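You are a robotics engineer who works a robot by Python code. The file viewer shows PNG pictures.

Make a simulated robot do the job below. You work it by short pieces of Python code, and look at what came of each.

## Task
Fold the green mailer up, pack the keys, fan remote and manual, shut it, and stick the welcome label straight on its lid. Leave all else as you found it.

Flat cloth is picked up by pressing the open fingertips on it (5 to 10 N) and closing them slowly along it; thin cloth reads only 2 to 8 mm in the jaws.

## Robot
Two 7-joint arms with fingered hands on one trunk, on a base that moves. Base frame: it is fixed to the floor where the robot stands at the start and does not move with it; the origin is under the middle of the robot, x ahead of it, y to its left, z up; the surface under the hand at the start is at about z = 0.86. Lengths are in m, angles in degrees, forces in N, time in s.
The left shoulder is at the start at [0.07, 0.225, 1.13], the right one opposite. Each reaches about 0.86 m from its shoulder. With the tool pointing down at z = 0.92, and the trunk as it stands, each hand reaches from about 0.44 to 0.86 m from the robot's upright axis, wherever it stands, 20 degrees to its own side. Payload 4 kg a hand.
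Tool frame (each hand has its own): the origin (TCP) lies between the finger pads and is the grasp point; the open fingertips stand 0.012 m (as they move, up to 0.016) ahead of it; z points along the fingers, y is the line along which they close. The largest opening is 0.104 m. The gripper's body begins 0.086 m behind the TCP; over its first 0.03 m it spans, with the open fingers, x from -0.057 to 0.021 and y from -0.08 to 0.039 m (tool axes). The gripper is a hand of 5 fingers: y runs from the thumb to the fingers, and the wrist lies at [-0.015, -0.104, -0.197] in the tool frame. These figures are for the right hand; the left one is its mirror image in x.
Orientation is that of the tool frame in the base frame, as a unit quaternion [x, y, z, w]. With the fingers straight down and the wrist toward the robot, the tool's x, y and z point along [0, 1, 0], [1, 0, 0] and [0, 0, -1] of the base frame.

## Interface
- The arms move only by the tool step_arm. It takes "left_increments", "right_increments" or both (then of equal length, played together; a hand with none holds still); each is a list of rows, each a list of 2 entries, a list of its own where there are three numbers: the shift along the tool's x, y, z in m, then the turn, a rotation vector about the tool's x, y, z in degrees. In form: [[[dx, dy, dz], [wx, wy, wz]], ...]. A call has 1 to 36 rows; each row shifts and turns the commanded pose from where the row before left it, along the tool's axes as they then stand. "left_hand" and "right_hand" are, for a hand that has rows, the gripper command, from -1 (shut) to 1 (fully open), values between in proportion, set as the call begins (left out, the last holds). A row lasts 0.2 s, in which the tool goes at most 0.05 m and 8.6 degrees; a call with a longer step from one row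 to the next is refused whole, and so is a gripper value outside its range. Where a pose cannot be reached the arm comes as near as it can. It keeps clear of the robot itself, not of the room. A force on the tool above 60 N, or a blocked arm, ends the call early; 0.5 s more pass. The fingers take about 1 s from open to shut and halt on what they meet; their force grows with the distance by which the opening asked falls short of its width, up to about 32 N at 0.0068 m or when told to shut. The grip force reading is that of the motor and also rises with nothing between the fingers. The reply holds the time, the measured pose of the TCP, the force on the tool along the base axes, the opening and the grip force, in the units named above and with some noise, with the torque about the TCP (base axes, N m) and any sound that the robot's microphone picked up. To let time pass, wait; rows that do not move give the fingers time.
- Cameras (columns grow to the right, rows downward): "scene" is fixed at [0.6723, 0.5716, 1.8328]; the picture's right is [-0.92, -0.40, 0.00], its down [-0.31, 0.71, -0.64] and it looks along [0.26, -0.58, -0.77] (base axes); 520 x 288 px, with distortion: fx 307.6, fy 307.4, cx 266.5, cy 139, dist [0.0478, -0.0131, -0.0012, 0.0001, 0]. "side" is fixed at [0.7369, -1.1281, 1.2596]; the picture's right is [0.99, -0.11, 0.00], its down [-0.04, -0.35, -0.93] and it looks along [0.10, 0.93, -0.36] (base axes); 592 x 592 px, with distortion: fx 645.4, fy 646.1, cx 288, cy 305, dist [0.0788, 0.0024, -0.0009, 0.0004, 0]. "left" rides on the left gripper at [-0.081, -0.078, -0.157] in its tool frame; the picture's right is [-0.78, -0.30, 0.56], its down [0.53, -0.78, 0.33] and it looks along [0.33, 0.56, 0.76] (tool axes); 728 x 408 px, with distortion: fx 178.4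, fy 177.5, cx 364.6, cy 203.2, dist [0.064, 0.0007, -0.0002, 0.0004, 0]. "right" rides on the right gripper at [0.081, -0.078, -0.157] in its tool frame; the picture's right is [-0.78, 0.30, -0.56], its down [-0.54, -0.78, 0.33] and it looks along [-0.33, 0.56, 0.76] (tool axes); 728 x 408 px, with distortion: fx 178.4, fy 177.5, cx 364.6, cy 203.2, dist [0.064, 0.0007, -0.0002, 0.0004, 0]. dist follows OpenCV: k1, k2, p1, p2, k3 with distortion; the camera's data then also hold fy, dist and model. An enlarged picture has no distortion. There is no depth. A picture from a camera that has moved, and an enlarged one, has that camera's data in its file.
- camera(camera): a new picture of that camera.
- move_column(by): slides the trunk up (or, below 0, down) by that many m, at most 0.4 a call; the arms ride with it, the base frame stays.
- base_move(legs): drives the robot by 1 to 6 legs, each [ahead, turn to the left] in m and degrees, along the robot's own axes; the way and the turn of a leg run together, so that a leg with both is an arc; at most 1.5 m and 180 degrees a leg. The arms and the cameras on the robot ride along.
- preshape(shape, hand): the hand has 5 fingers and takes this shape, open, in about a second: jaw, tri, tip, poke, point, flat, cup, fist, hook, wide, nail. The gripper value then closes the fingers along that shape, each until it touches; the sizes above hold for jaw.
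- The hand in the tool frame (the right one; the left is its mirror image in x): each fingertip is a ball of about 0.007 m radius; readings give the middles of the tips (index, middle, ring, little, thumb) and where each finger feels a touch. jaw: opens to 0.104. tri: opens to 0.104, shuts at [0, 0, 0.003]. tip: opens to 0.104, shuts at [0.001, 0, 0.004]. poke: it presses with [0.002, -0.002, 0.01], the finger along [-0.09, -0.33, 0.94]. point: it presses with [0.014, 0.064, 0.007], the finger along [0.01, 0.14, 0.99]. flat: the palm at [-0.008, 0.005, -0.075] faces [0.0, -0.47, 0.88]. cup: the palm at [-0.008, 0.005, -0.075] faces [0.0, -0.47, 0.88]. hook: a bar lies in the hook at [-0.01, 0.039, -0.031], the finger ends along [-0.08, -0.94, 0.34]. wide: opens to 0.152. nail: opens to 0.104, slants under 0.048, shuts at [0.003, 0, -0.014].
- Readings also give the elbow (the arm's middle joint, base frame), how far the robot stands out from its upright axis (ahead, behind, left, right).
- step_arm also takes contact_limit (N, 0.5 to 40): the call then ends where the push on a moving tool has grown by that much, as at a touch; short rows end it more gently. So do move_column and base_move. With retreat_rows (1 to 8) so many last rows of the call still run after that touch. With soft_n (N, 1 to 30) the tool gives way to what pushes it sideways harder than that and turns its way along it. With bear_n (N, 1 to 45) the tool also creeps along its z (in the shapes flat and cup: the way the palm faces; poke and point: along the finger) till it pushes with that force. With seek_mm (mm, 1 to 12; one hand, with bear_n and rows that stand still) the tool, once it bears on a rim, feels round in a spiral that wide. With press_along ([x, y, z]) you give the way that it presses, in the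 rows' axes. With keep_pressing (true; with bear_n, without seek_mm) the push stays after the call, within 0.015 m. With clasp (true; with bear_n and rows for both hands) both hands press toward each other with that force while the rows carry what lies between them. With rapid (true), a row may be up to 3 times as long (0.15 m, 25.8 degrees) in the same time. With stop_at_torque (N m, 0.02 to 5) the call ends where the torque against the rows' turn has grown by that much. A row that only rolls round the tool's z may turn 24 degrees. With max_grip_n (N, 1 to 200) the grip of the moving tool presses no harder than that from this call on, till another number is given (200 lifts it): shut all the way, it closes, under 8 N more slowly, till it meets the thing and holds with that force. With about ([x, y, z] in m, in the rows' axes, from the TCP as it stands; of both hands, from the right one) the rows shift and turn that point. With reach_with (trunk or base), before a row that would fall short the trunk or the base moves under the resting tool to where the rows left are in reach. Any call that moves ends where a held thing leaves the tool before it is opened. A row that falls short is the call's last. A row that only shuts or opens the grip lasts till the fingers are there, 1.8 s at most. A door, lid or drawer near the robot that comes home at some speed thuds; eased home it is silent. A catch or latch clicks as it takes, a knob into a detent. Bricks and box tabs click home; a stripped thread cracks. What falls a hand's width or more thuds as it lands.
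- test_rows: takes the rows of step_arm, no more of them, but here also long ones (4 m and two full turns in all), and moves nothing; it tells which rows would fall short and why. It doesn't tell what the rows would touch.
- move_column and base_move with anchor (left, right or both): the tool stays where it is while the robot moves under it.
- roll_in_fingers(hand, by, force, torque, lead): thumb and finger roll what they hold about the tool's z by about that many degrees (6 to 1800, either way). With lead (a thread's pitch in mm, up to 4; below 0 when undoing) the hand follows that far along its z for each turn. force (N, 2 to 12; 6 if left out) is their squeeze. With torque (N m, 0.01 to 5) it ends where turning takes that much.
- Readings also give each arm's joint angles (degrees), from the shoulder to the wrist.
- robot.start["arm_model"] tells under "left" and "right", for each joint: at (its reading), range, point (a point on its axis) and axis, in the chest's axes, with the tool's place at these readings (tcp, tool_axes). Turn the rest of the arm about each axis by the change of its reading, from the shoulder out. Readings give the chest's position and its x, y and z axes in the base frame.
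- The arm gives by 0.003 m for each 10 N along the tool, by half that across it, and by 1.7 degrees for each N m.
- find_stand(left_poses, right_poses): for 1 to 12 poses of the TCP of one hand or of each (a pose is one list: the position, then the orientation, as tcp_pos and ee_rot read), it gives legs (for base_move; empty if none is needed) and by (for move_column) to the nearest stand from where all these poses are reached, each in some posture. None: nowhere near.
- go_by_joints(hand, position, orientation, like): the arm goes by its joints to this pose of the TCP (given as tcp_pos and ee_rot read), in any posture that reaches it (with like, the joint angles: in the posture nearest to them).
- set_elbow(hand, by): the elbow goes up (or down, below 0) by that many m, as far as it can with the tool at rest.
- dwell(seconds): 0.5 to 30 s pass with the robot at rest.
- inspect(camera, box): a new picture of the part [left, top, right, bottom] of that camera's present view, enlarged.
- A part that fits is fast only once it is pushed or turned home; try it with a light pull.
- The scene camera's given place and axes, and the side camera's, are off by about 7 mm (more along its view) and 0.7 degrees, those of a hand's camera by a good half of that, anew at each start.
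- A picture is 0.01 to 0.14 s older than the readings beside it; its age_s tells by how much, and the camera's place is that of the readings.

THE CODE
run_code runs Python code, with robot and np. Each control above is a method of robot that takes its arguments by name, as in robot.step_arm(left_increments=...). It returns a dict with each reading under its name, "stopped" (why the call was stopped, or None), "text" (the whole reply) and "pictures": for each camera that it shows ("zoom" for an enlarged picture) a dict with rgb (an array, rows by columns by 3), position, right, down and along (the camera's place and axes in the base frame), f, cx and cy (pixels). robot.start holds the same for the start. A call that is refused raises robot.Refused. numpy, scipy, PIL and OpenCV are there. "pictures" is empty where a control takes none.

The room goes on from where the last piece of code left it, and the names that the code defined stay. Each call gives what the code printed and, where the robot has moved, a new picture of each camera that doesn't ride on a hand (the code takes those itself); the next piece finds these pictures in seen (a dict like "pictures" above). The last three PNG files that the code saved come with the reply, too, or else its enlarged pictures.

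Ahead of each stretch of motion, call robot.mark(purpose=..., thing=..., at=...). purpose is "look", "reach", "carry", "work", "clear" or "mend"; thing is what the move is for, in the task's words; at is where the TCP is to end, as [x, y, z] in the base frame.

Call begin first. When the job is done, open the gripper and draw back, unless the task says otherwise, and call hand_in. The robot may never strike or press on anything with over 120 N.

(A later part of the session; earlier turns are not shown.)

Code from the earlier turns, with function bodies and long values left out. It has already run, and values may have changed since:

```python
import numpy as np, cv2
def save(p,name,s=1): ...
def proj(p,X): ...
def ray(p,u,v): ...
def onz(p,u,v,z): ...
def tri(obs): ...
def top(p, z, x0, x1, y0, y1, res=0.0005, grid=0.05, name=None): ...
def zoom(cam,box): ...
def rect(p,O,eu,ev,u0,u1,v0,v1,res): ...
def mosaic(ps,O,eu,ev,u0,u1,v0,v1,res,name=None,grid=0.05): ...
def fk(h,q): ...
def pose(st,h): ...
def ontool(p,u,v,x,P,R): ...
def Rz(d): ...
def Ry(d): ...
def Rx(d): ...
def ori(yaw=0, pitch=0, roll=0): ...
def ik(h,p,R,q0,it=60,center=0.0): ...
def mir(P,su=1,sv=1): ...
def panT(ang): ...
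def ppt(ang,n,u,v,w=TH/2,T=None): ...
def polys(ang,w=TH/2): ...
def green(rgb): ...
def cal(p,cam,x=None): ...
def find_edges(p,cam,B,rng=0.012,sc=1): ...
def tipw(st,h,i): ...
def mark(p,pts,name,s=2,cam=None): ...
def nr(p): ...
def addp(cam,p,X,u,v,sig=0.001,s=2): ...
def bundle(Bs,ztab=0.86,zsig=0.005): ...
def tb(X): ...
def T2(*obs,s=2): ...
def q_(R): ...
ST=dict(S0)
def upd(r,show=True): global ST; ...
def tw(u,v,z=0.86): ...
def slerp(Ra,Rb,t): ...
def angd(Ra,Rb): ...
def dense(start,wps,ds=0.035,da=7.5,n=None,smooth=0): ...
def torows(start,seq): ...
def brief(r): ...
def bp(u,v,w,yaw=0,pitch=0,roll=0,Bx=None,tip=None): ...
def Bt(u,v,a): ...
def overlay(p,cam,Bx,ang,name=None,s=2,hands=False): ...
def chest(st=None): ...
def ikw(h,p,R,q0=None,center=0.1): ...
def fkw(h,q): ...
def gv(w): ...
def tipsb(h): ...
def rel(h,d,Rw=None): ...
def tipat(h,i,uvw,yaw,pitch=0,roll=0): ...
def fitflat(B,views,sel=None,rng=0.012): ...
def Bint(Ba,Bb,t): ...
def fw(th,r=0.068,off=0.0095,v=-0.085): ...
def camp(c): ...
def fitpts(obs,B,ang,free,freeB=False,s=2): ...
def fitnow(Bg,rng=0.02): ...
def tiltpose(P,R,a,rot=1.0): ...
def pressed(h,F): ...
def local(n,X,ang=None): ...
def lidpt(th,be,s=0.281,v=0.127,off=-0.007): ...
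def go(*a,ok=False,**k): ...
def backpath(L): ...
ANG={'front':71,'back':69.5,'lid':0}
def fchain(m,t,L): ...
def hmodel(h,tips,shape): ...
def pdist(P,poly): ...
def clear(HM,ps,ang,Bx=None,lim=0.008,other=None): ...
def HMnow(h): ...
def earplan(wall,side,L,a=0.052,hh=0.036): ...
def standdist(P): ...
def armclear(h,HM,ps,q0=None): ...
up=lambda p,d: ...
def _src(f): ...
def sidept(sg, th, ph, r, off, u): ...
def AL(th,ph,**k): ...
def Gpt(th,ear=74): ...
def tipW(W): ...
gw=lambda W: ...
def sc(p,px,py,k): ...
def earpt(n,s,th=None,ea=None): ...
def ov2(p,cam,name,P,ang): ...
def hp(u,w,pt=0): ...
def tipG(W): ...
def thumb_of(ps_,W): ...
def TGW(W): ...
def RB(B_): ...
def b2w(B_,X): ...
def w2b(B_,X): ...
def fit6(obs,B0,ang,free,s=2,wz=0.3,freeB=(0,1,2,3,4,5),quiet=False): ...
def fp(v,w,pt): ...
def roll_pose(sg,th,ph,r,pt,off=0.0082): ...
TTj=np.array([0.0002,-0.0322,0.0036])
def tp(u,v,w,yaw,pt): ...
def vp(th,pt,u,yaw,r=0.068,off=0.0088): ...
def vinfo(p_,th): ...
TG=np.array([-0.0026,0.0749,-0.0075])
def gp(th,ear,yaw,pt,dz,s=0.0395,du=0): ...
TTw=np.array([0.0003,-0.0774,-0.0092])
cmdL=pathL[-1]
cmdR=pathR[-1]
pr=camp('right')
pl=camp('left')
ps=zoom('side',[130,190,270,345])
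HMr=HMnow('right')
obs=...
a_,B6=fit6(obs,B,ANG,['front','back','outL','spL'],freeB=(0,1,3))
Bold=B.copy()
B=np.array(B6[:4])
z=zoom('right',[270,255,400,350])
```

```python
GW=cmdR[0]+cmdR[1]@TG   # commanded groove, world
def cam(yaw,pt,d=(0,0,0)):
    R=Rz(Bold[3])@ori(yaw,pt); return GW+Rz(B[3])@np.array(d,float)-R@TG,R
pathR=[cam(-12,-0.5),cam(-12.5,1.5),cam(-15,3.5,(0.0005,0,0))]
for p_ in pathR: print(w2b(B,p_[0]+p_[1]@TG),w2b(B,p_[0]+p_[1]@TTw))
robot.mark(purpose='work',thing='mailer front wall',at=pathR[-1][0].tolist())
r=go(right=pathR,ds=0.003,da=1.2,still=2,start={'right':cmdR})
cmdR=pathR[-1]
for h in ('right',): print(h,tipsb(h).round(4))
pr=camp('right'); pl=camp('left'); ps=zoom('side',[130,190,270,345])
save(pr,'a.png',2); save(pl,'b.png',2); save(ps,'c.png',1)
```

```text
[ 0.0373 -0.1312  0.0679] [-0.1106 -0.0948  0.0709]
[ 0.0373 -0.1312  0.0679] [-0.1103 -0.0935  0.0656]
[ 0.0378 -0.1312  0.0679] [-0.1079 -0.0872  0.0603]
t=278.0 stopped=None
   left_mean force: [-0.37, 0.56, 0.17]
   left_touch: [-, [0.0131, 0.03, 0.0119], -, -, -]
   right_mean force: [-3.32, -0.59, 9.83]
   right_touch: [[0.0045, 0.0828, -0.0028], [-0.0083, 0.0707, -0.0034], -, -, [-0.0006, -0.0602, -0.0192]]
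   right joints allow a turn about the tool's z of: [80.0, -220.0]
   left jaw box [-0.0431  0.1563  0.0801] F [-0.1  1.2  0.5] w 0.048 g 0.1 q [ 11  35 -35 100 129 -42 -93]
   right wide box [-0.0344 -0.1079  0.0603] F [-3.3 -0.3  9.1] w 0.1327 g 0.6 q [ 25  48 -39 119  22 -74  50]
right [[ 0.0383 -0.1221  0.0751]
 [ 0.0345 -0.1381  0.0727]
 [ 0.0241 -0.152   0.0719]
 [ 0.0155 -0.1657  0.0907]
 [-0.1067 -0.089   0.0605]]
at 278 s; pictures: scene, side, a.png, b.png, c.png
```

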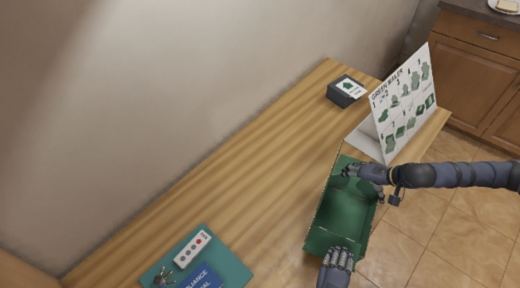

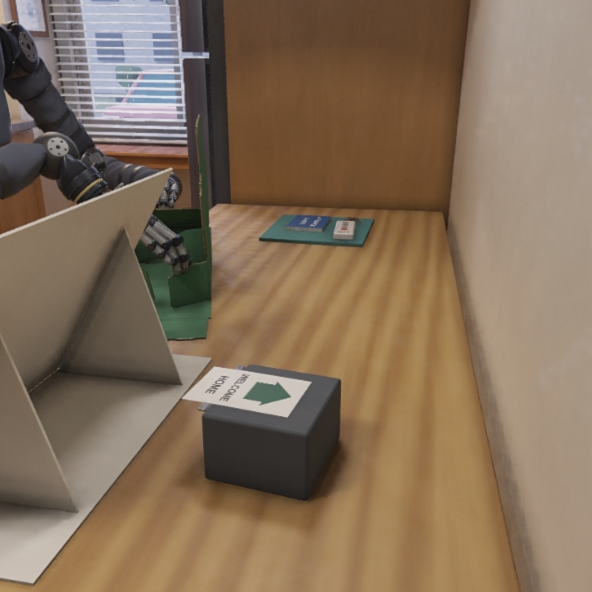

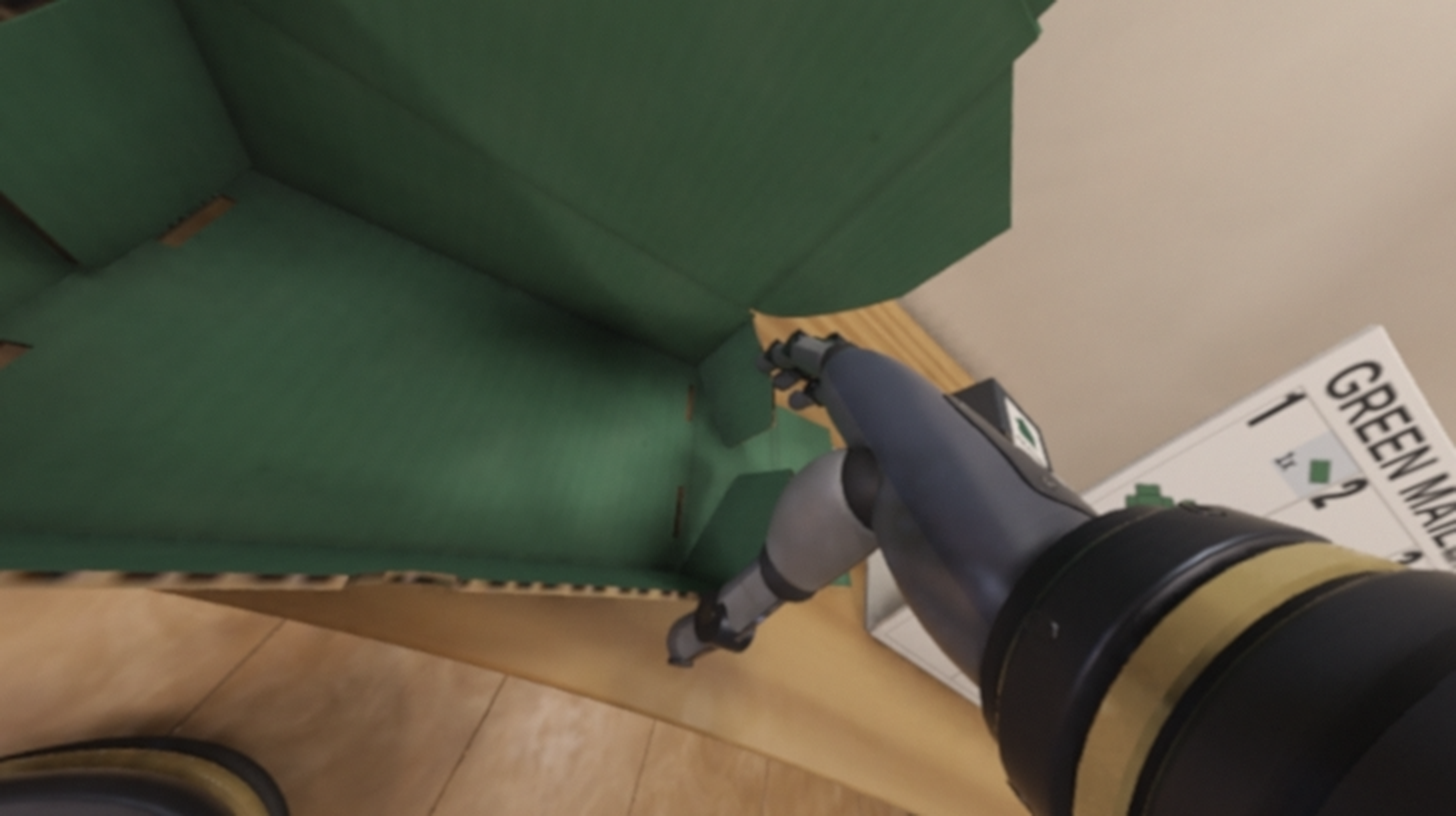

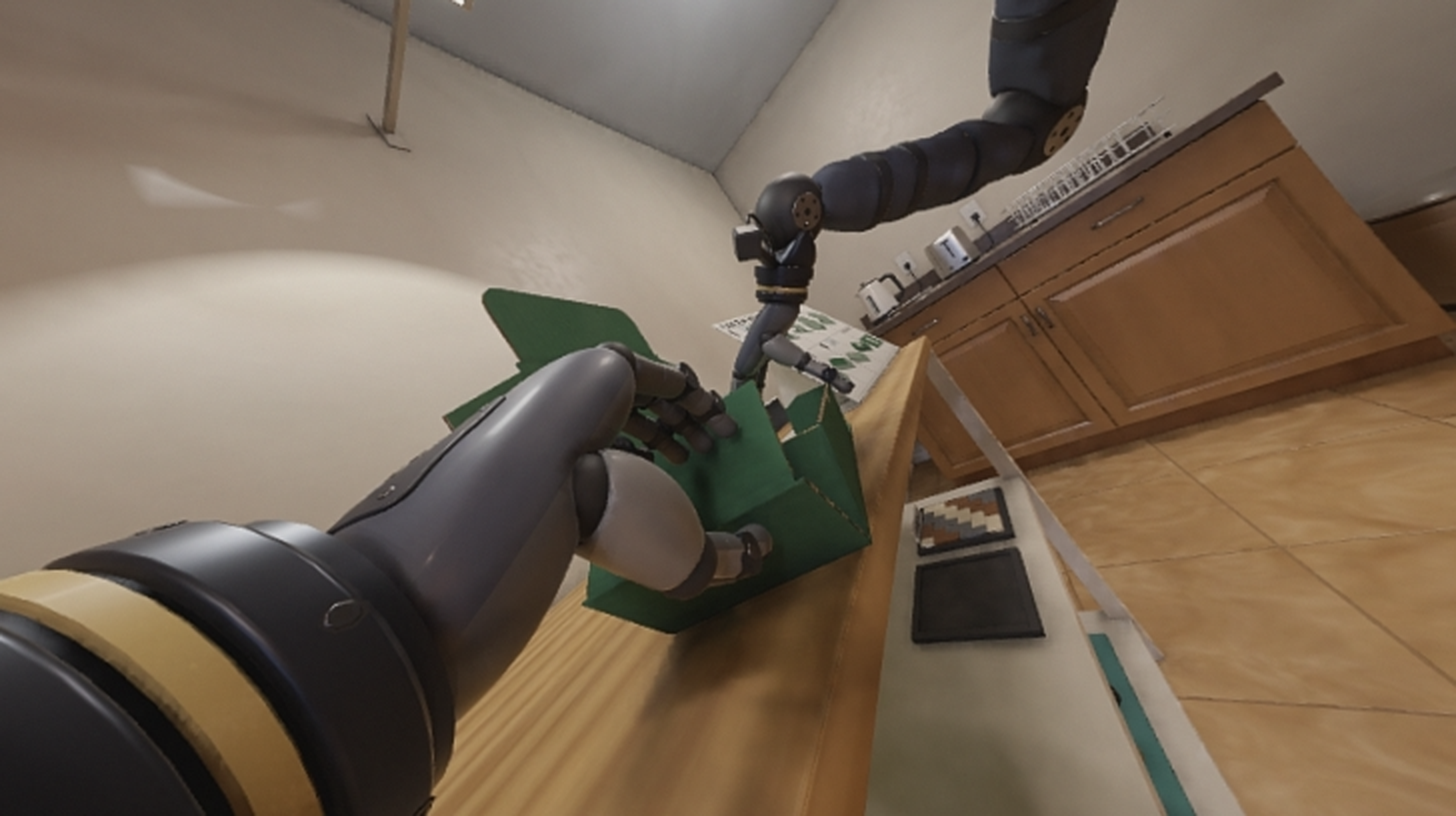

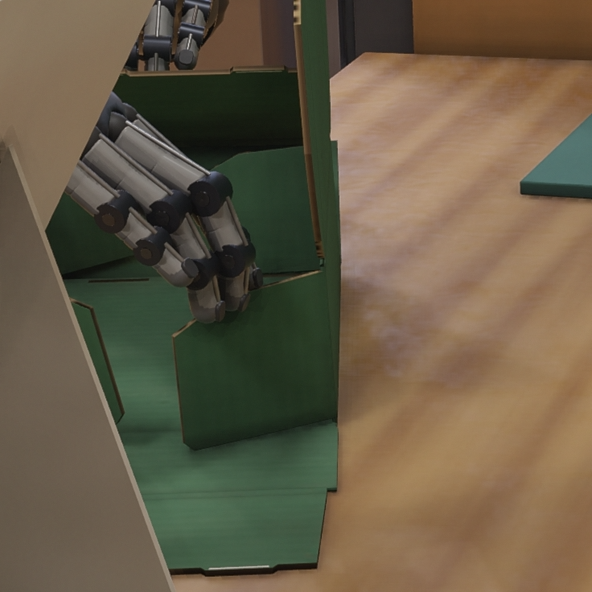

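```python
pathR=[cam(-20,4.5,(0.0008,0,0)),cam(-26.5,5.5,(0.001,0,0))]
for p_ in pathR: print(w2b(B,p_[0]+p_[1]@TG),w2b(B,p_[0]+p_[1]@TTw))
r=go(right=pathR,ds=0.004,da=1.8,still=2,start={'right':cmdR})
cmdR=pathR[-1]
for h in ('right',): print(h,tipsb(h).round(4))
pr=camp('right'); pl=camp('left'); ps=zoom('side',[130,190,270,345])
ANG.update(front=86,beL=88,feL=85)
overlay(pr,'right',B,ANG,'a.png'); save(pl,'b.png',2); overlay(ps,'side',B,ANG,'c.png',s=1)
```

```text
[ 0.0381 -0.1312  0.0679] [-0.103  -0.0747  0.0576]
[ 0.0383 -0.1312  0.0679] [-0.0953 -0.0592  0.055 ]
t=279.9 stopped=None
   left_mean force: [0.54, 0.61, 0.57]
   left_touch: [-, [0.0125, 0.0299, 0.0122], -, -, -]
   right_mean force: [-3.96, 0.14, 9.44]
   right_touch: [[0.0069, 0.0807, -0.0022], [-0.0089, 0.0718, -0.0022], -, -, [0.0004, -0.0561, -0.026]]
   right joints allow a turn about the tool's z of: [70.0, -240.0]
   left jaw box [-0.043   0.1564  0.0802] F [-1.5  0.3  0.6] w 0.0484 g 0.0 q [ 11  35 -35 100 129 -42 -93]
   right wide box [-0.0288 -0.0949  0.0582] F [-3.4 -0.1 10. ] w 0.1339 g 0.9 q [ 25  41 -41 119  10 -84  60]
right [[ 0.0392 -0.1227  0.0765]
 [ 0.0326 -0.1395  0.0744]
 [ 0.0194 -0.1495  0.0722]
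 [ 0.0076 -0.161   0.0907]
 [-0.0959 -0.0621  0.0556]]
at 280 s; pictures: scene, side, a.png, b.png, c.png
```

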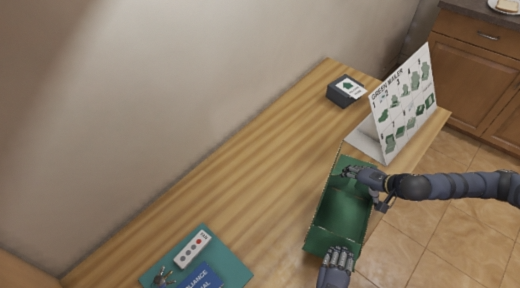

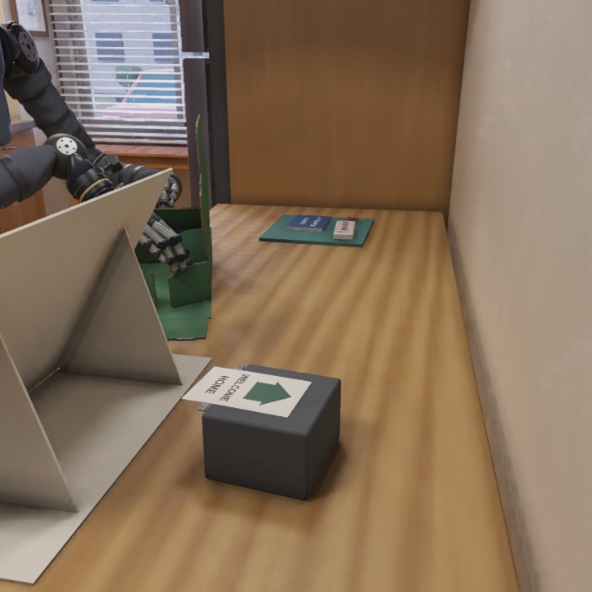

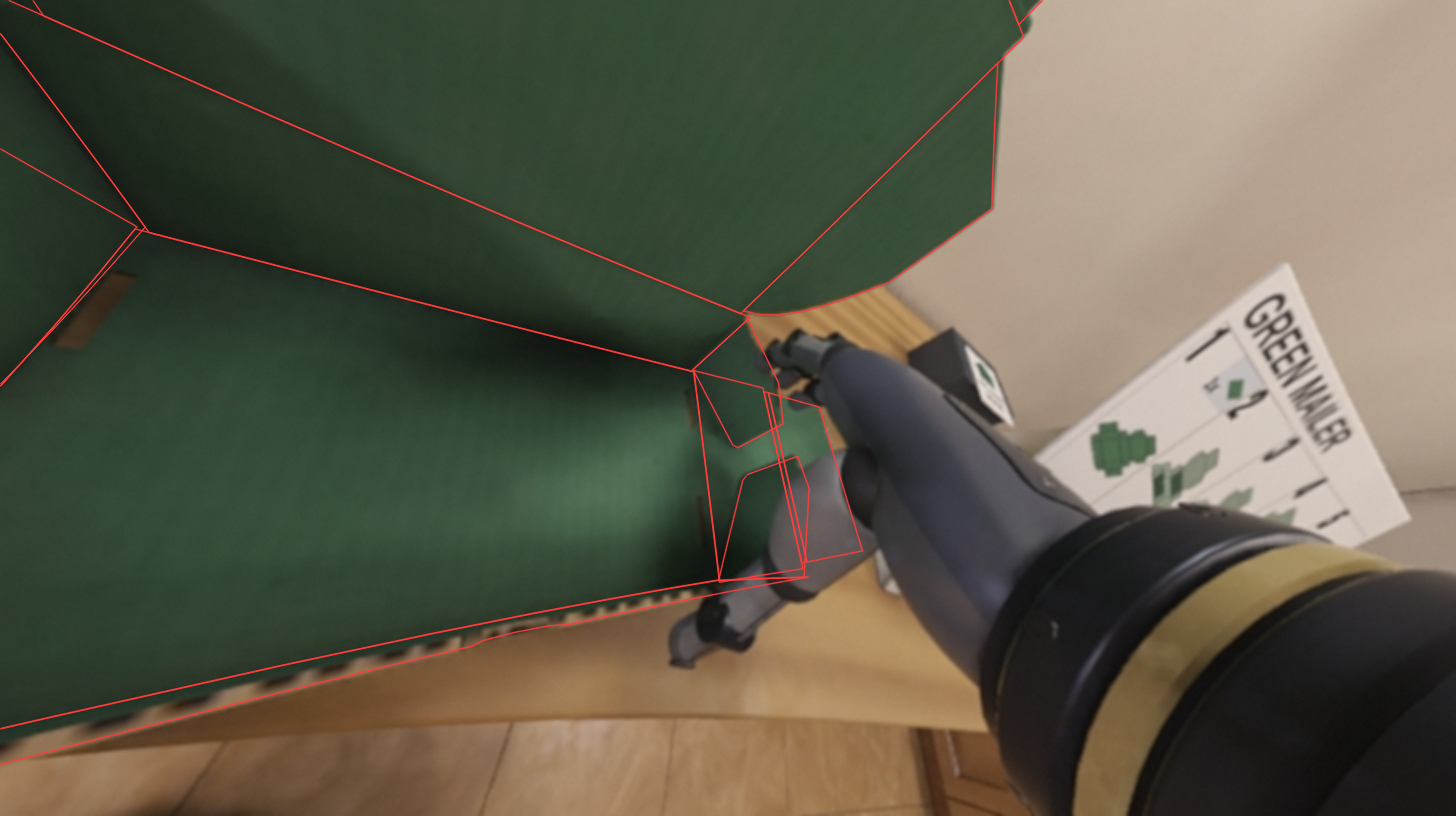

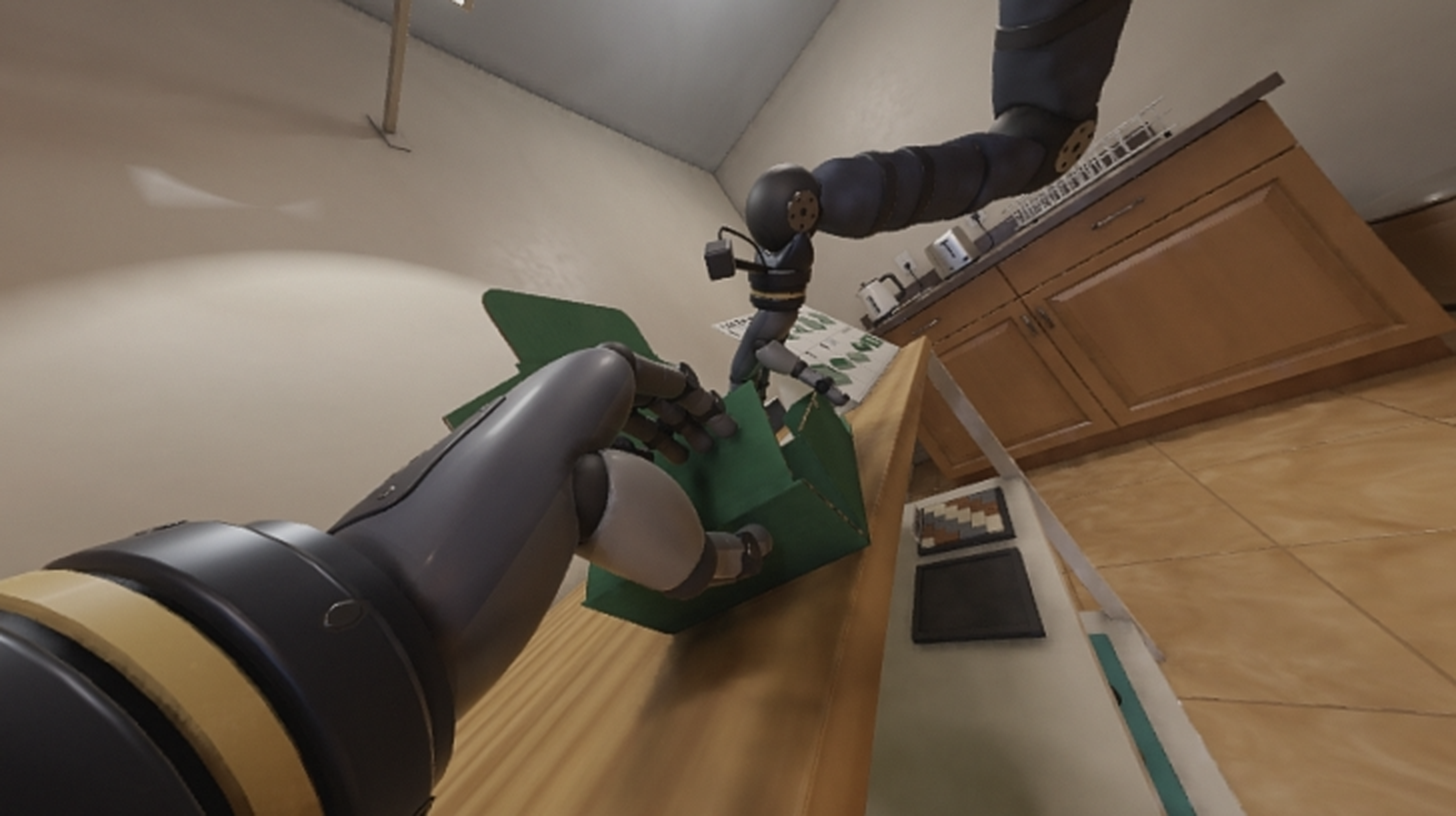

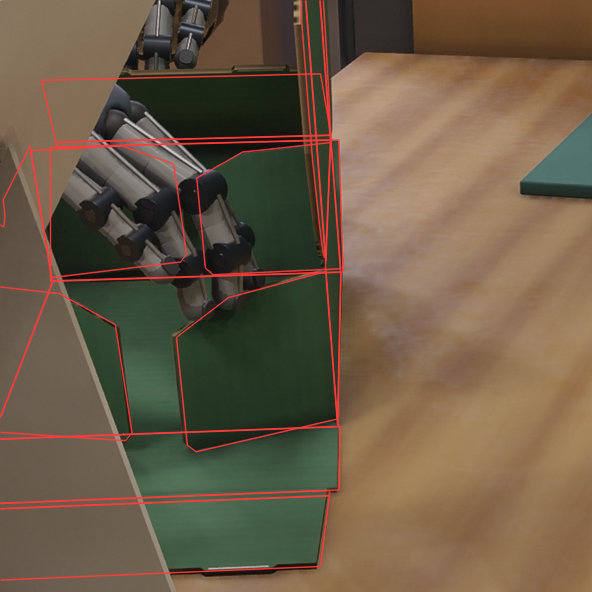

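```python
ANG.update(front=87,back=91.5,beL=90,feL=88)
HMr=HMnow('right'); HMl=HMnow('left')
print(tipsb('left'), w2b(B,cmdL[0]+cmdL[1]@TTj))
for th,pt,r_ in [(53,55,0.0715),(57,52,0.071),(62,48,0.071),(69,42.5,0.070),(76,37,0.069),(83,30,0.0675),(90,24,0.066)]:
    p_=vp(th,pt,-0.042,-90,r=r_,off=0.009); vi=vinfo(p_,th)
    q,e,m,el=ikw('left',*p_)
    a=AL(th,vi[1]); a.update(spL=vi[1],inL=0)
    print(th,pt,vi,w2b(B,p_[0]+p_[1]@TTj),np.round(q).astype(int),round(e,4),clear(HMl,p_,a,lim=0.012,other=(HMr,pose(ST,'right'))))
```

```text
[[-0.0491  0.1353  0.1036]
 [-0.0323  0.1353  0.1039]
 [-0.0158  0.1379  0.1055]
 [-0.0009  0.1469  0.1157]
 [-0.0428  0.1724  0.0522]] [-0.0431  0.1716  0.0511]
53 55 (array([-0.0397,  0.132 ,  0.1045]), 84, 0.053) [-0.042   0.1692  0.0532] [ 11  35 -35 100 128 -41 -93] 0.0 thumb3-outL:-0 index3-inL:0 middle3-inL:1 thumb3-spL:2 ring3-inL:4 thumb3-inL:8
57 52 (array([-0.0397,  0.1254,  0.1055]), 84, 0.053) [-0.042   0.1652  0.0561] [ 14  36 -38 102 125 -38 -88] 0.0 thumb3-outL:-0 index3-inL:1 middle3-inL:1 thumb3-spL:2 ring3-inL:4 thumb3-inL:8
62 48 (array([-0.0397,  0.1171,  0.1064]), 83, 0.053) [-0.042   0.1603  0.06  ] [ 19  39 -43 104 120 -34 -80] 0.0 thumb3-outL:-0 index3-inL:1 middle3-inL:1 thumb3-spL:2 ring3-inL:5 thumb3-inL:8
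69 42.5 (array([-0.0397,  0.1051,  0.1057]), 82, 0.053) [-0.042   0.1525  0.0636] [ 27  41 -52 107 111 -29 -68] 0.0 thumb3-outL:-0 index3-inL:1 middle3-inL:1 thumb3-spL:2 ring3-inL:4 thumb3-inL:8
76 37 (array([-0.0397,  0.0932,  0.1036]), 81, 0.052) [-0.042   0.1444  0.0663] [ 36  42 -61 108 101 -25 -52] 0.0 thumb3-outL:-0 index3-inL:1 middle3-inL:1 thumb3-spL:3 ring3-inL:4 thumb3-inL:9
83 30 (array([-0.0397,  0.0808,  0.0982]), 83, 0.052) [-0.042   0.1362  0.0674] [ 45  41 -70 109  86 -26 -33] 0.0 thumb3-outL:-0 index3-inL:1 middle3-inL:1 thumb3-spL:4 ring3-inL:4 thumb3-feL:9 thumb3-inL:9
90 24 (array([-0.0397,  0.0697,  0.0924]), 83, 0.051) [-0.042   0.128   0.0675] [ 50  38 -72 108  76 -32 -21] 0.0 thumb3-outL:-0 index3-inL:0 middle3-inL:1 thumb3-feL:1 ring3-inL:4 thumb3-spL:4 thumb3-inL:10
at 280 s; pictures: none, as the robot has not moved
```

```python
pathL=[vp(th,pt,-0.042,-90,r=r_,off=0.009) for th,pt,r_ in [(57,52,0.0705),(62,48,0.0705),(69,42.5,0.070),(76,37,0.069)]]
robot.mark(purpose='work',thing='mailer left side wall',at=pathL[-1][0].tolist())
r=go(left=pathL,ds=0.006,da=2.5,still=2,start={'left':cmdL})
cmdL=pathL[-1]
print(tipsb('left').round(4))
pr=camp('right'); pl=camp('left'); ps=zoom('side',[130,190,270,345]); pc=zoom('scene',[270,160,410,288])
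ANG.update(outL=77,spL=82,inL=0,feL=90,beL=90)
save(pc,'a.png',1); overlay(pl,'left',B,ANG,'b.png'); overlay(ps,'side',B,ANG,'c.png',s=1)
```

```text
t=282.4 stopped=None
   left_mean force: [-0.2, 2.05, 0.69]
   left_touch: [-, [0.0066, 0.031, 0.0119], -, -, [-0.0002, -0.0274, 0.0057]]
   right_mean force: [-2.84, 0.55, 9.32]
   right_touch: [[0.0063, 0.0825, -0.0029], [-0.0085, 0.0729, -0.0028], -, -, [-0.0005, -0.0555, -0.0256]]
   left joints allow a turn about the tool's z of: [270.0, 0.0]
   left jaw box [-0.0428  0.1217  0.0881] F [-0.1  2.2  0.3] w 0.049 g 0.1 q [ 36  42 -61 108  99 -25 -51]
   right wide box [-0.0273 -0.0944  0.0576] F [-1.9 -0.3  8.8] w 0.1339 g 0.5 q [ 25  41 -41 119  10 -84  60]
[[-0.0487  0.0943  0.1037]
 [-0.032   0.0932  0.1041]
 [-0.0154  0.0966  0.1066]
 [-0.0006  0.1021  0.1191]
 [-0.0431  0.147   0.0659]]
at 282 s; pictures: scene, side, a.png, b.png, c.png
```

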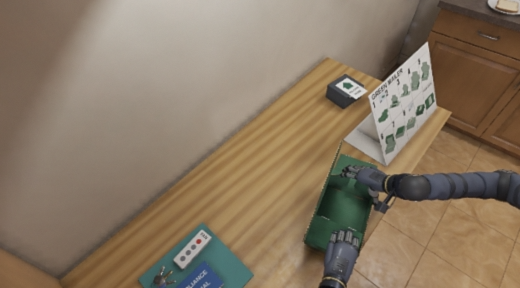

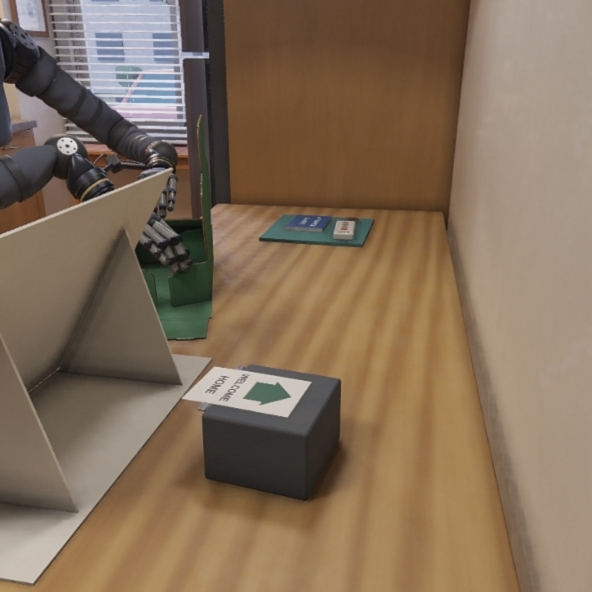

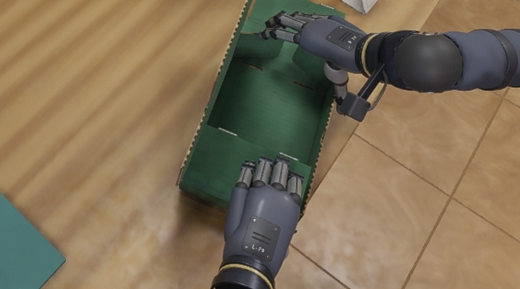

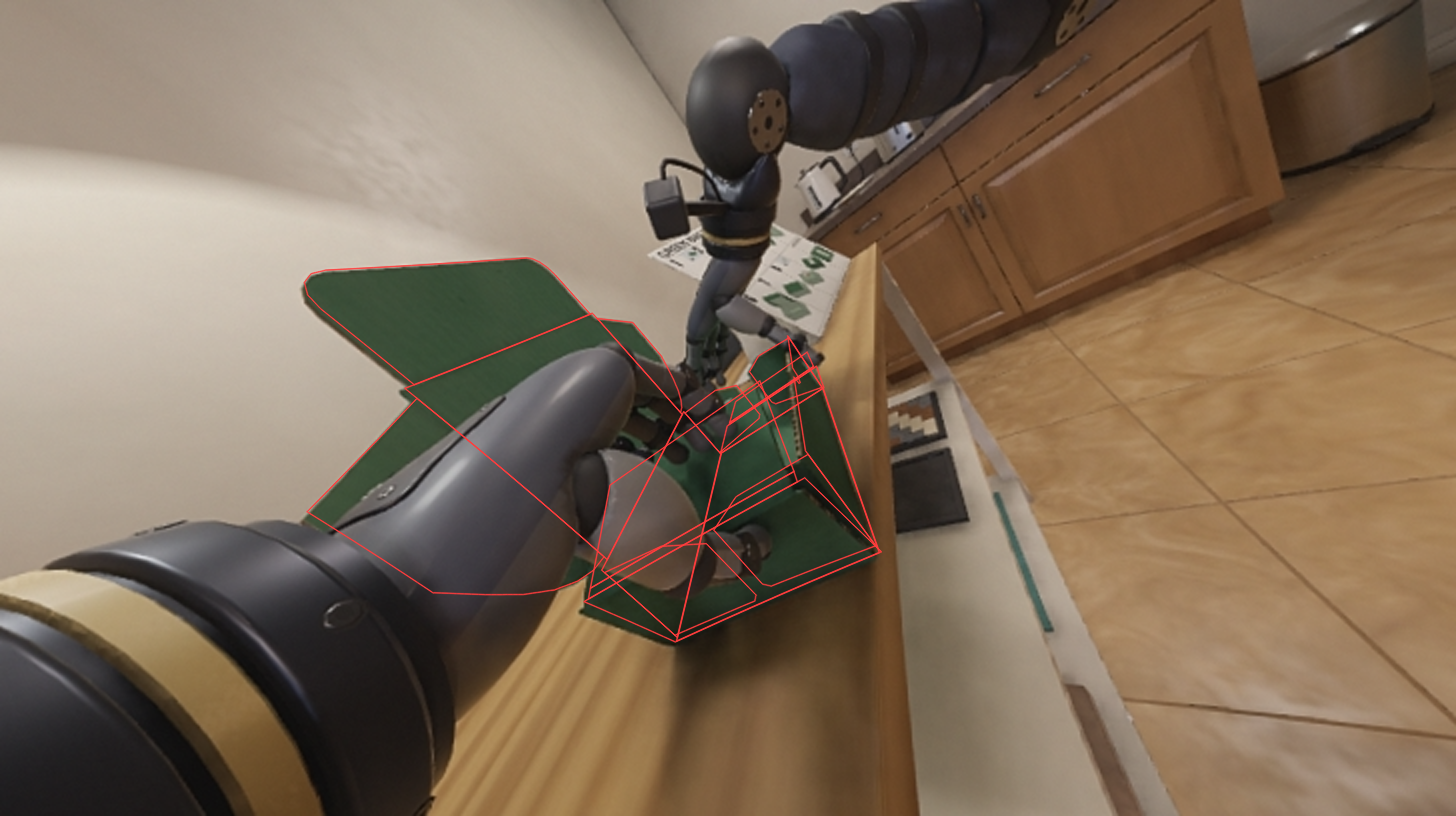

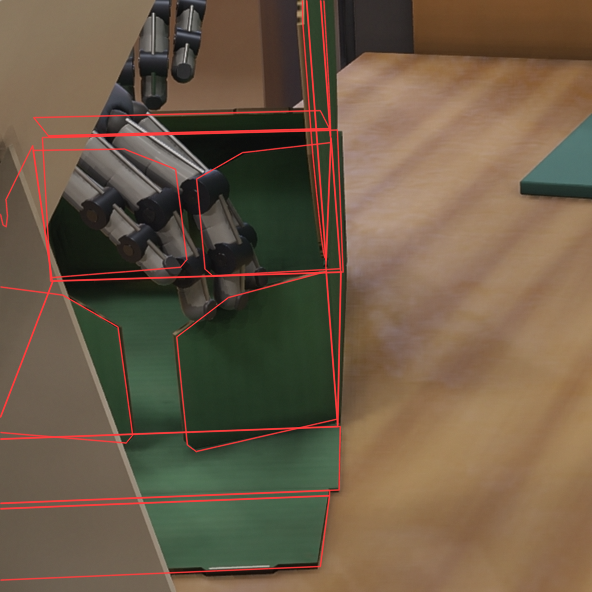

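```python
pathL=[vp(th,pt,-0.042,-90,r=r_,off=0.009) for th,pt,r_ in [(83,30,0.0675),(90,23,0.066)]]
r=go(left=pathL,ds=0.006,da=2.5,still=2,start={'left':cmdL})
cmdL=pathL[-1]
print(tipsb('left').round(4))
pr=camp('right'); pl=camp('left'); ps=zoom('side',[130,190,270,345]); pc=zoom('scene',[270,160,410,288])
ANG.update(outL=88,spL=84,inL=0,feL=90,beL=90)
save(pr,'a.png',2); save(pl,'b.png',2); overlay(ps,'side',B,ANG,'c.png',s=1)
```

```text
t=284.1 stopped=None
   left_mean force: [-0.74, 2.4, 2.16]
   left_touch: [-, [0.0087, 0.0295, 0.0118], -, -, [-0.0001, -0.026, 0.0061]]
   right_mean force: [-2.09, 0.38, 8.66]
   right_touch: [[0.0068, 0.0821, -0.0046], [-0.0093, 0.0722, -0.0031], -, -, [0.0, -0.0557, -0.0259]]
   left joints allow a turn about the tool's z of: [180.0, -120.0]
   left jaw box [-0.0424  0.1006  0.084 ] F [-0.   2.1  1.8] w 0.0472 g 0.0 q [ 49  38 -70 108  74 -35 -19]
   right wide box [-0.0272 -0.0943  0.0575] F [-2.4 -0.7  9.5] w 0.1336 g 0.8 q [ 25  41 -41 119  10 -84  60]
[[-0.0482  0.0702  0.0925]
 [-0.0311  0.071   0.0919]
 [-0.0149  0.0718  0.0958]
 [-0.0001  0.0741  0.1092]
 [-0.0424  0.1285  0.0683]]
at 284 s; pictures: scene, side, a.png, b.png, c.png
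```

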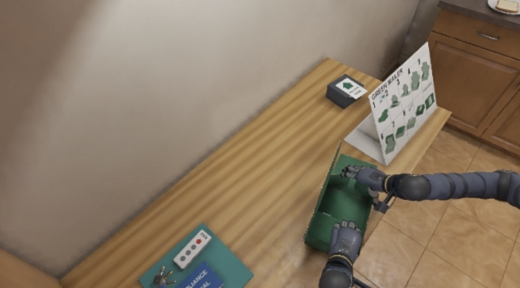

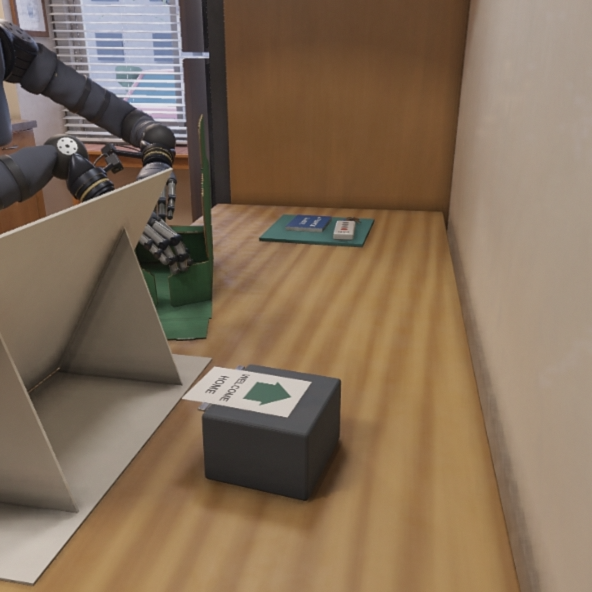

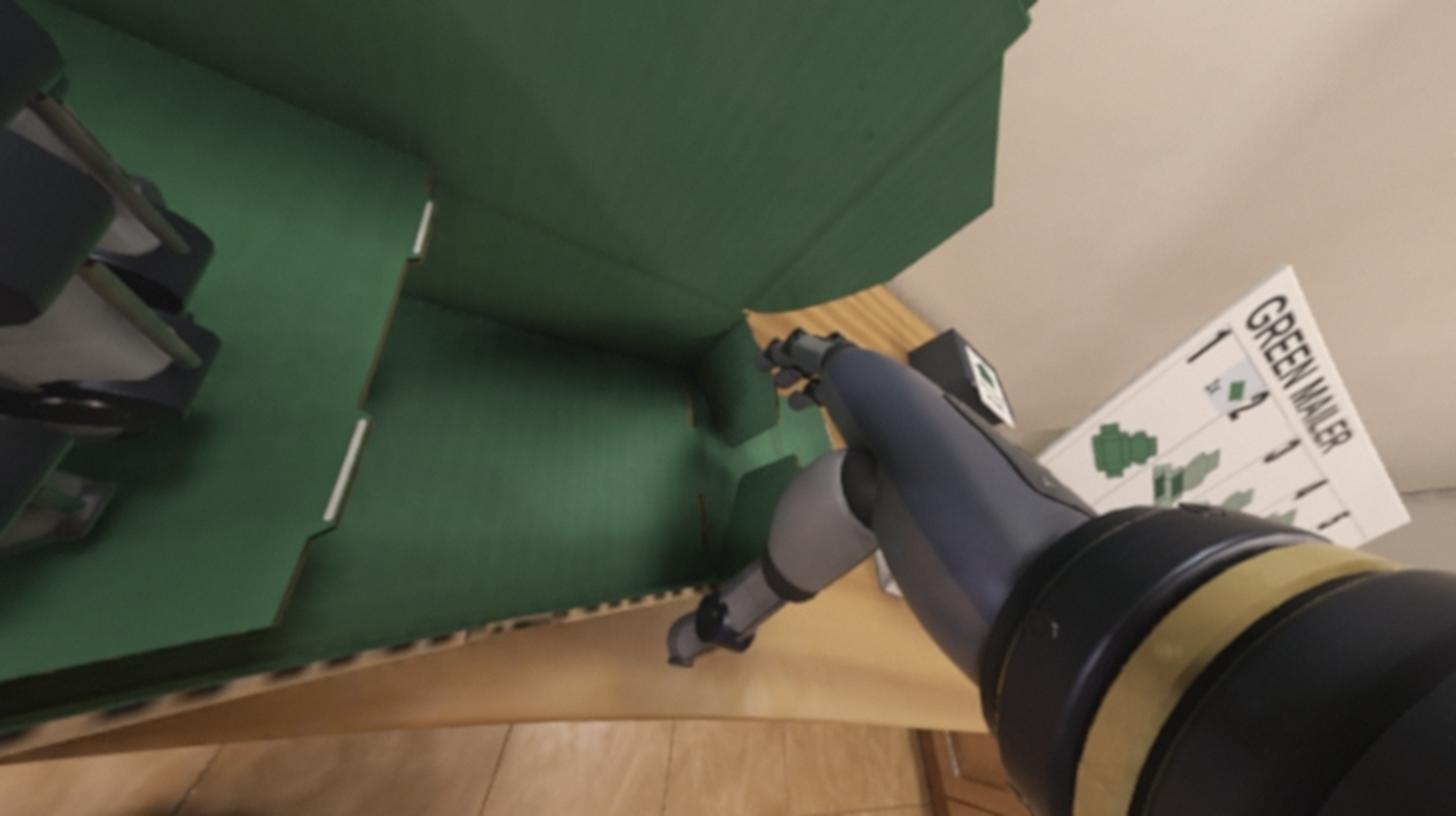

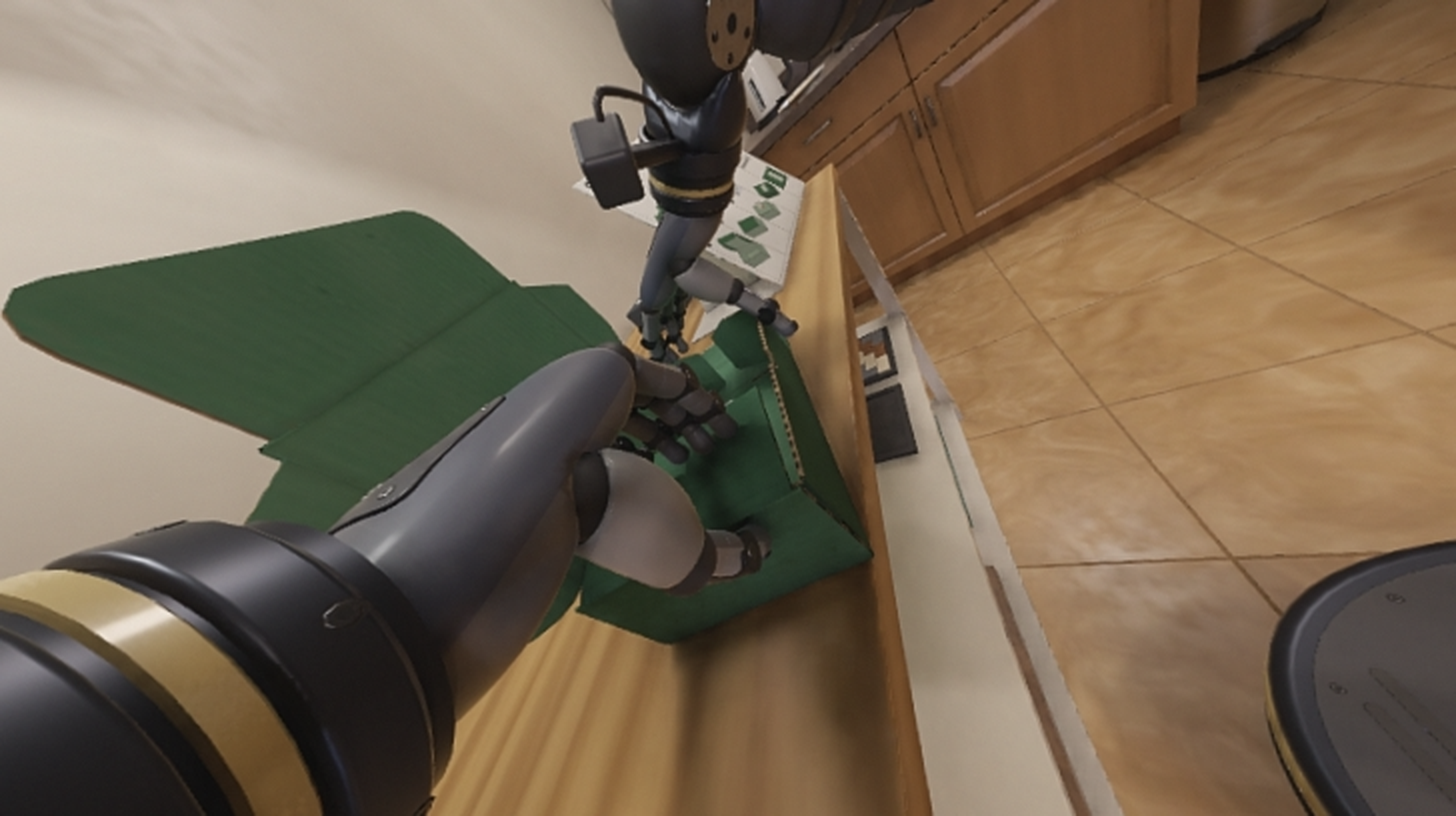

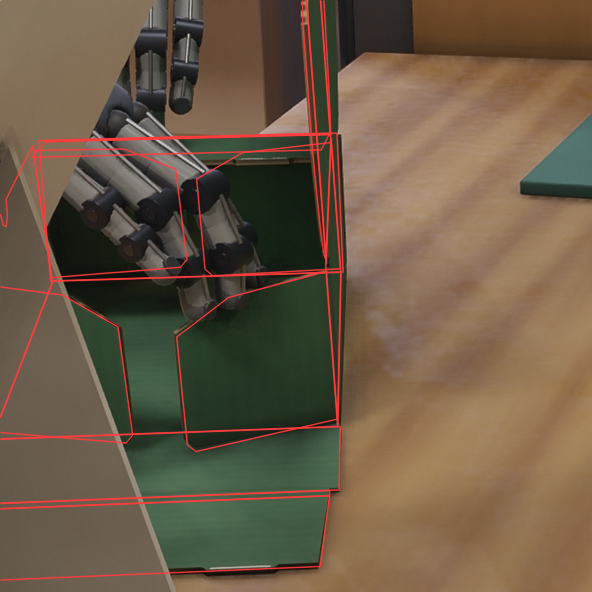

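```python
JO=np.array([[0.006,0.059,0.003],[-0.011,0.059,0.004],[-0.028,0.06,0],[-0.043,0.057,-0.019],[0,-0.06,0.002]])
JS=np.array([[0.006,0.007,0.004],[-0.011,0.007,0.004],[-0.027,0.008,0],[-0.042,0.01,-0.012],[0,-0.008,0.003]])
def jtips(h,W):
    t=W/0.104; T=JS*(1-t)+JO*t; T=T.copy(); T[:,2]+=0.001*4*t*(1-t)
    return T*np.array([-1 if h=='left' else 1,1,1])
print(np.array(ST['left_fingertips'])); print(jtips('left',0.048).round(4))
def thumbv(HM,ps,Bx=None):
    N,C,r=HM; X=w2b(B if Bx is None else Bx,ps[0]+C@ps[1].T); m=np.char.startswith(N,'thumb')&(X[:,2]<0.0785)
    i=np.argmin(X[m,1]-r[m]); return (X[m,1]-r[m])[i],X[m][i,2]
def pinchpose(W,pt,wt,vw=0.1205,u=-0.030):
    HM=hmodel('left',jtips('left',W),'jaw'); tt=jtips('left',W)[4]
    p_=bp(u,0.128,wt,-90,pt,tip=tt); v,zc=thumbv(HM,p_); p_=up(p_,(0,vw-v,0))
    return p_,HM,zc
print(thumbv(HMnow('left'),pose(ST,'left')),thumbv(HMnow('left'),cmdL))
for W,pt,wt in [(0.048,23,0.0675),(0.048,12,0.065),(0.048,3,0.060),(0.048,-3,0.051),(0.038,-4,0.048),(0.028,-6,0.046),(0.018,-8,0.045),(0.009,-8,0.045)]:
    p_,HM,zc=pinchpose(W,pt,wt,u=-0.042); T=jtips('left',W); F=w2b(B,p_[0]+p_[1]@T[:2].mean(0))
    d=np.array([0.116-F[1],F[2]-0.078]); el=np.degrees(np.arctan2(d[1],d[0])-np.arcsin(0.0085/np.linalg.norm(d))); ph=90-el
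    q,e,m,el_=ikw('left',*p_); a=AL(90,ph); a.update(spL=min(ph,95),inL=max(ph-95,0))
    print(W,pt,'tcp',w2b(B,p_[0]),'F',F,'ph',round(ph),'r',np.linalg.norm(d).round(3),'zc',zc.round(3),np.round(q).astype(int),round(e,4),clear(HM,p_,a,lim=0.006,other=(HMr,pose(ST,'right'))))
```

```text
[[-0.006   0.0313  0.0039]
 [ 0.0111  0.0304  0.0042]
 [ 0.0273  0.0313  0.0003]
 [ 0.0421  0.0344 -0.013 ]
 [ 0.0001 -0.0318  0.0037]]
[[-0.006   0.031   0.0045]
 [ 0.011   0.031   0.005 ]
 [ 0.0275  0.032   0.001 ]
 [ 0.0425  0.0317 -0.0142]
 [-0.     -0.032   0.0035]]
(np.float64(0.12053485199319053), np.float64(0.06829888892336045)) (np.float64(0.11959272494577008), np.float64(0.06756424196605049))
0.048 23 tcp [-0.042   0.1004  0.0833] F [-0.0395  0.07    0.091 ] ph 84 r 0.048 zc 0.068 [ 48  38 -70 108  75 -34 -20] 0.0 middle3-inL:-1 index3-inL:-0 thumb3-outL:-0 thumb3-feL:3 ring3-inL:4 thumb3-spL:5
0.048 12 tcp [-0.042   0.0979  0.0751] F [-0.0395  0.0666  0.0769] ph 101 r 0.049 zc 0.065 [ 54  33 -73 107  68 -46 -10] 0.0 middle3-inL:-0 thumb3-outL:-0 index3-inL:0 thumb3-feL:3 ring3-inL:4 thumb3-spL:5
0.048 3 tcp [-0.042   0.0967  0.0652] F [-0.0395  0.0655  0.0621] ph 117 r 0.053 zc 0.06 [ 58  29 -75 104  66 -55  -6] 0.0 middle3-inL:-1 index3-inL:-1 thumb3-outL:0 thumb3-feL:3 ring3-inL:3 thumb2-outL:4 thumb3-spL:4 thumb2-spL:5
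0.048 -3 tcp [-0.042   0.0964  0.0529] F [-0.0395  0.0657  0.0465] ph 130 r 0.059 zc 0.051 [ 59  25 -77 101  65 -60  -4] 0.0 middle3-inL:-2 index3-inL:-1 thumb2-outL:-0 thumb3-outL:-0 thumb2-spL:1 ring3-inL:2 thumb3-feL:3 thumb2-feL:3 thumb3-spL:3
0.038 -4 tcp [-0.042   0.1013  0.0497] F [-0.0395  0.0757  0.0431] ph 140 r 0.053 zc 0.048 [ 60  26 -78 101  65 -61  -4] 0.0 middle3-inL:-2 index3-inL:-2 thumb3-outL:-0 thumb2-outL:0 ring3-inL:1 thumb2-spL:2 thumb3-feL:3 thumb2-feL:3 thumb3-spL:5
0.028 -6 tcp [-0.042   0.1063  0.0472] F [-0.0395  0.0859  0.0404] ph 151 r 0.048 zc 0.046 [ 60  25 -78 101  65 -62  -4] 0.0 middle3-inL:-2 index3-inL:-2 thumb3-outL:-0 thumb2-outL:1 ring3-inL:1 thumb2-spL:2 thumb3-feL:3 thumb2-feL:4
0.018 -8 tcp [-0.042   0.1112  0.046 ] F [-0.0395  0.096   0.0393] ph 164 r 0.044 zc 0.045 [ 61  25 -79 101  65 -64  -3] 0.0 middle3-inL:-3 index3-inL:-3 ring3-inL:-0 thumb3-outL:-0 thumb2-outL:1 thumb2-spL:2 thumb3-feL:3 thumb2-feL:4
0.009 -8 tcp [-0.042   0.1157  0.0465] F [-0.0395  0.1049  0.0406] ph 176 r 0.039 zc 0.045 [ 61  26 -79 101  66 -64  -3] 0.0 middle3-inL:-3 index3-inL:-3 ring3-inL:-1 thumb3-outL:-0 thumb3-feL:3 thumb2-outL:3 little3-inL:3 middle3-feL:3 index3-feL:3 thumb2-spL:4 ring3-feL:5 thumb2-feL:5 middle3-outL:6 index3-outL:6
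at 284 s; pictures: none, as the robot has not moved
```

```python
pathL=[pinchpose(0.048,pt,wt,vw=0.1198,u=-0.042)[0] for pt,wt in [(17,0.0665),(12,0.065),(3,0.060),(-3,0.051)]]
robot.mark(purpose='work',thing='mailer left inner wall',at=pathL[-1][0].tolist())
r=go(left=pathL,ds=0.004,da=2.5,still=2,start={'left':cmdL})
cmdL=pathL[-1]
print(tipsb('left').round(4))
pr=camp('right'); pl=camp('left'); ps=zoom('side',[130,190,270,345]); pc=zoom('scene',[270,160,410,288])
ANG.update(outL=90,spL=95,inL=35,feL=90,beL=90)
overlay(pr,'right',B,ANG,'a.png'); save(pl,'b.png',2); overlay(ps,'side',B,ANG,'c.png',s=1)
```

```text
t=287.5 stopped=None
   left_mean force: [0.15, 1.53, 3.37]
   left_touch: [-, [0.0149, 0.0315, 0.0124], -, -, [-0.0001, -0.0254, 0.0024]]
   right_mean force: [-2.32, 0.3, 8.73]
   right_touch: [[0.0064, 0.0821, -0.0043], [-0.0091, 0.0731, -0.003], -, -, [0.0008, -0.0561, -0.0259]]
   left joints allow a turn about the tool's z of: [160.0, -130.0]
   left jaw box [-0.0415  0.0974  0.0532] F [-0.5  1.1  3.1] w 0.0477 g 0.1 q [ 59  25 -77 101  65 -60  -4]
   right wide box [-0.0272 -0.0944  0.0575] F [-1.9  0.3  8.9] w 0.1336 g 0.7 q [ 25  41 -41 119  10 -84  60]
[[-0.0473  0.0663  0.0477]
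 [-0.0303  0.0652  0.0474]
 [-0.014   0.0664  0.0513]
 [ 0.0008  0.0628  0.0645]
 [-0.0418  0.1293  0.0521]]
at 288 s; pictures: scene, side, a.png, b.png, c.png
```

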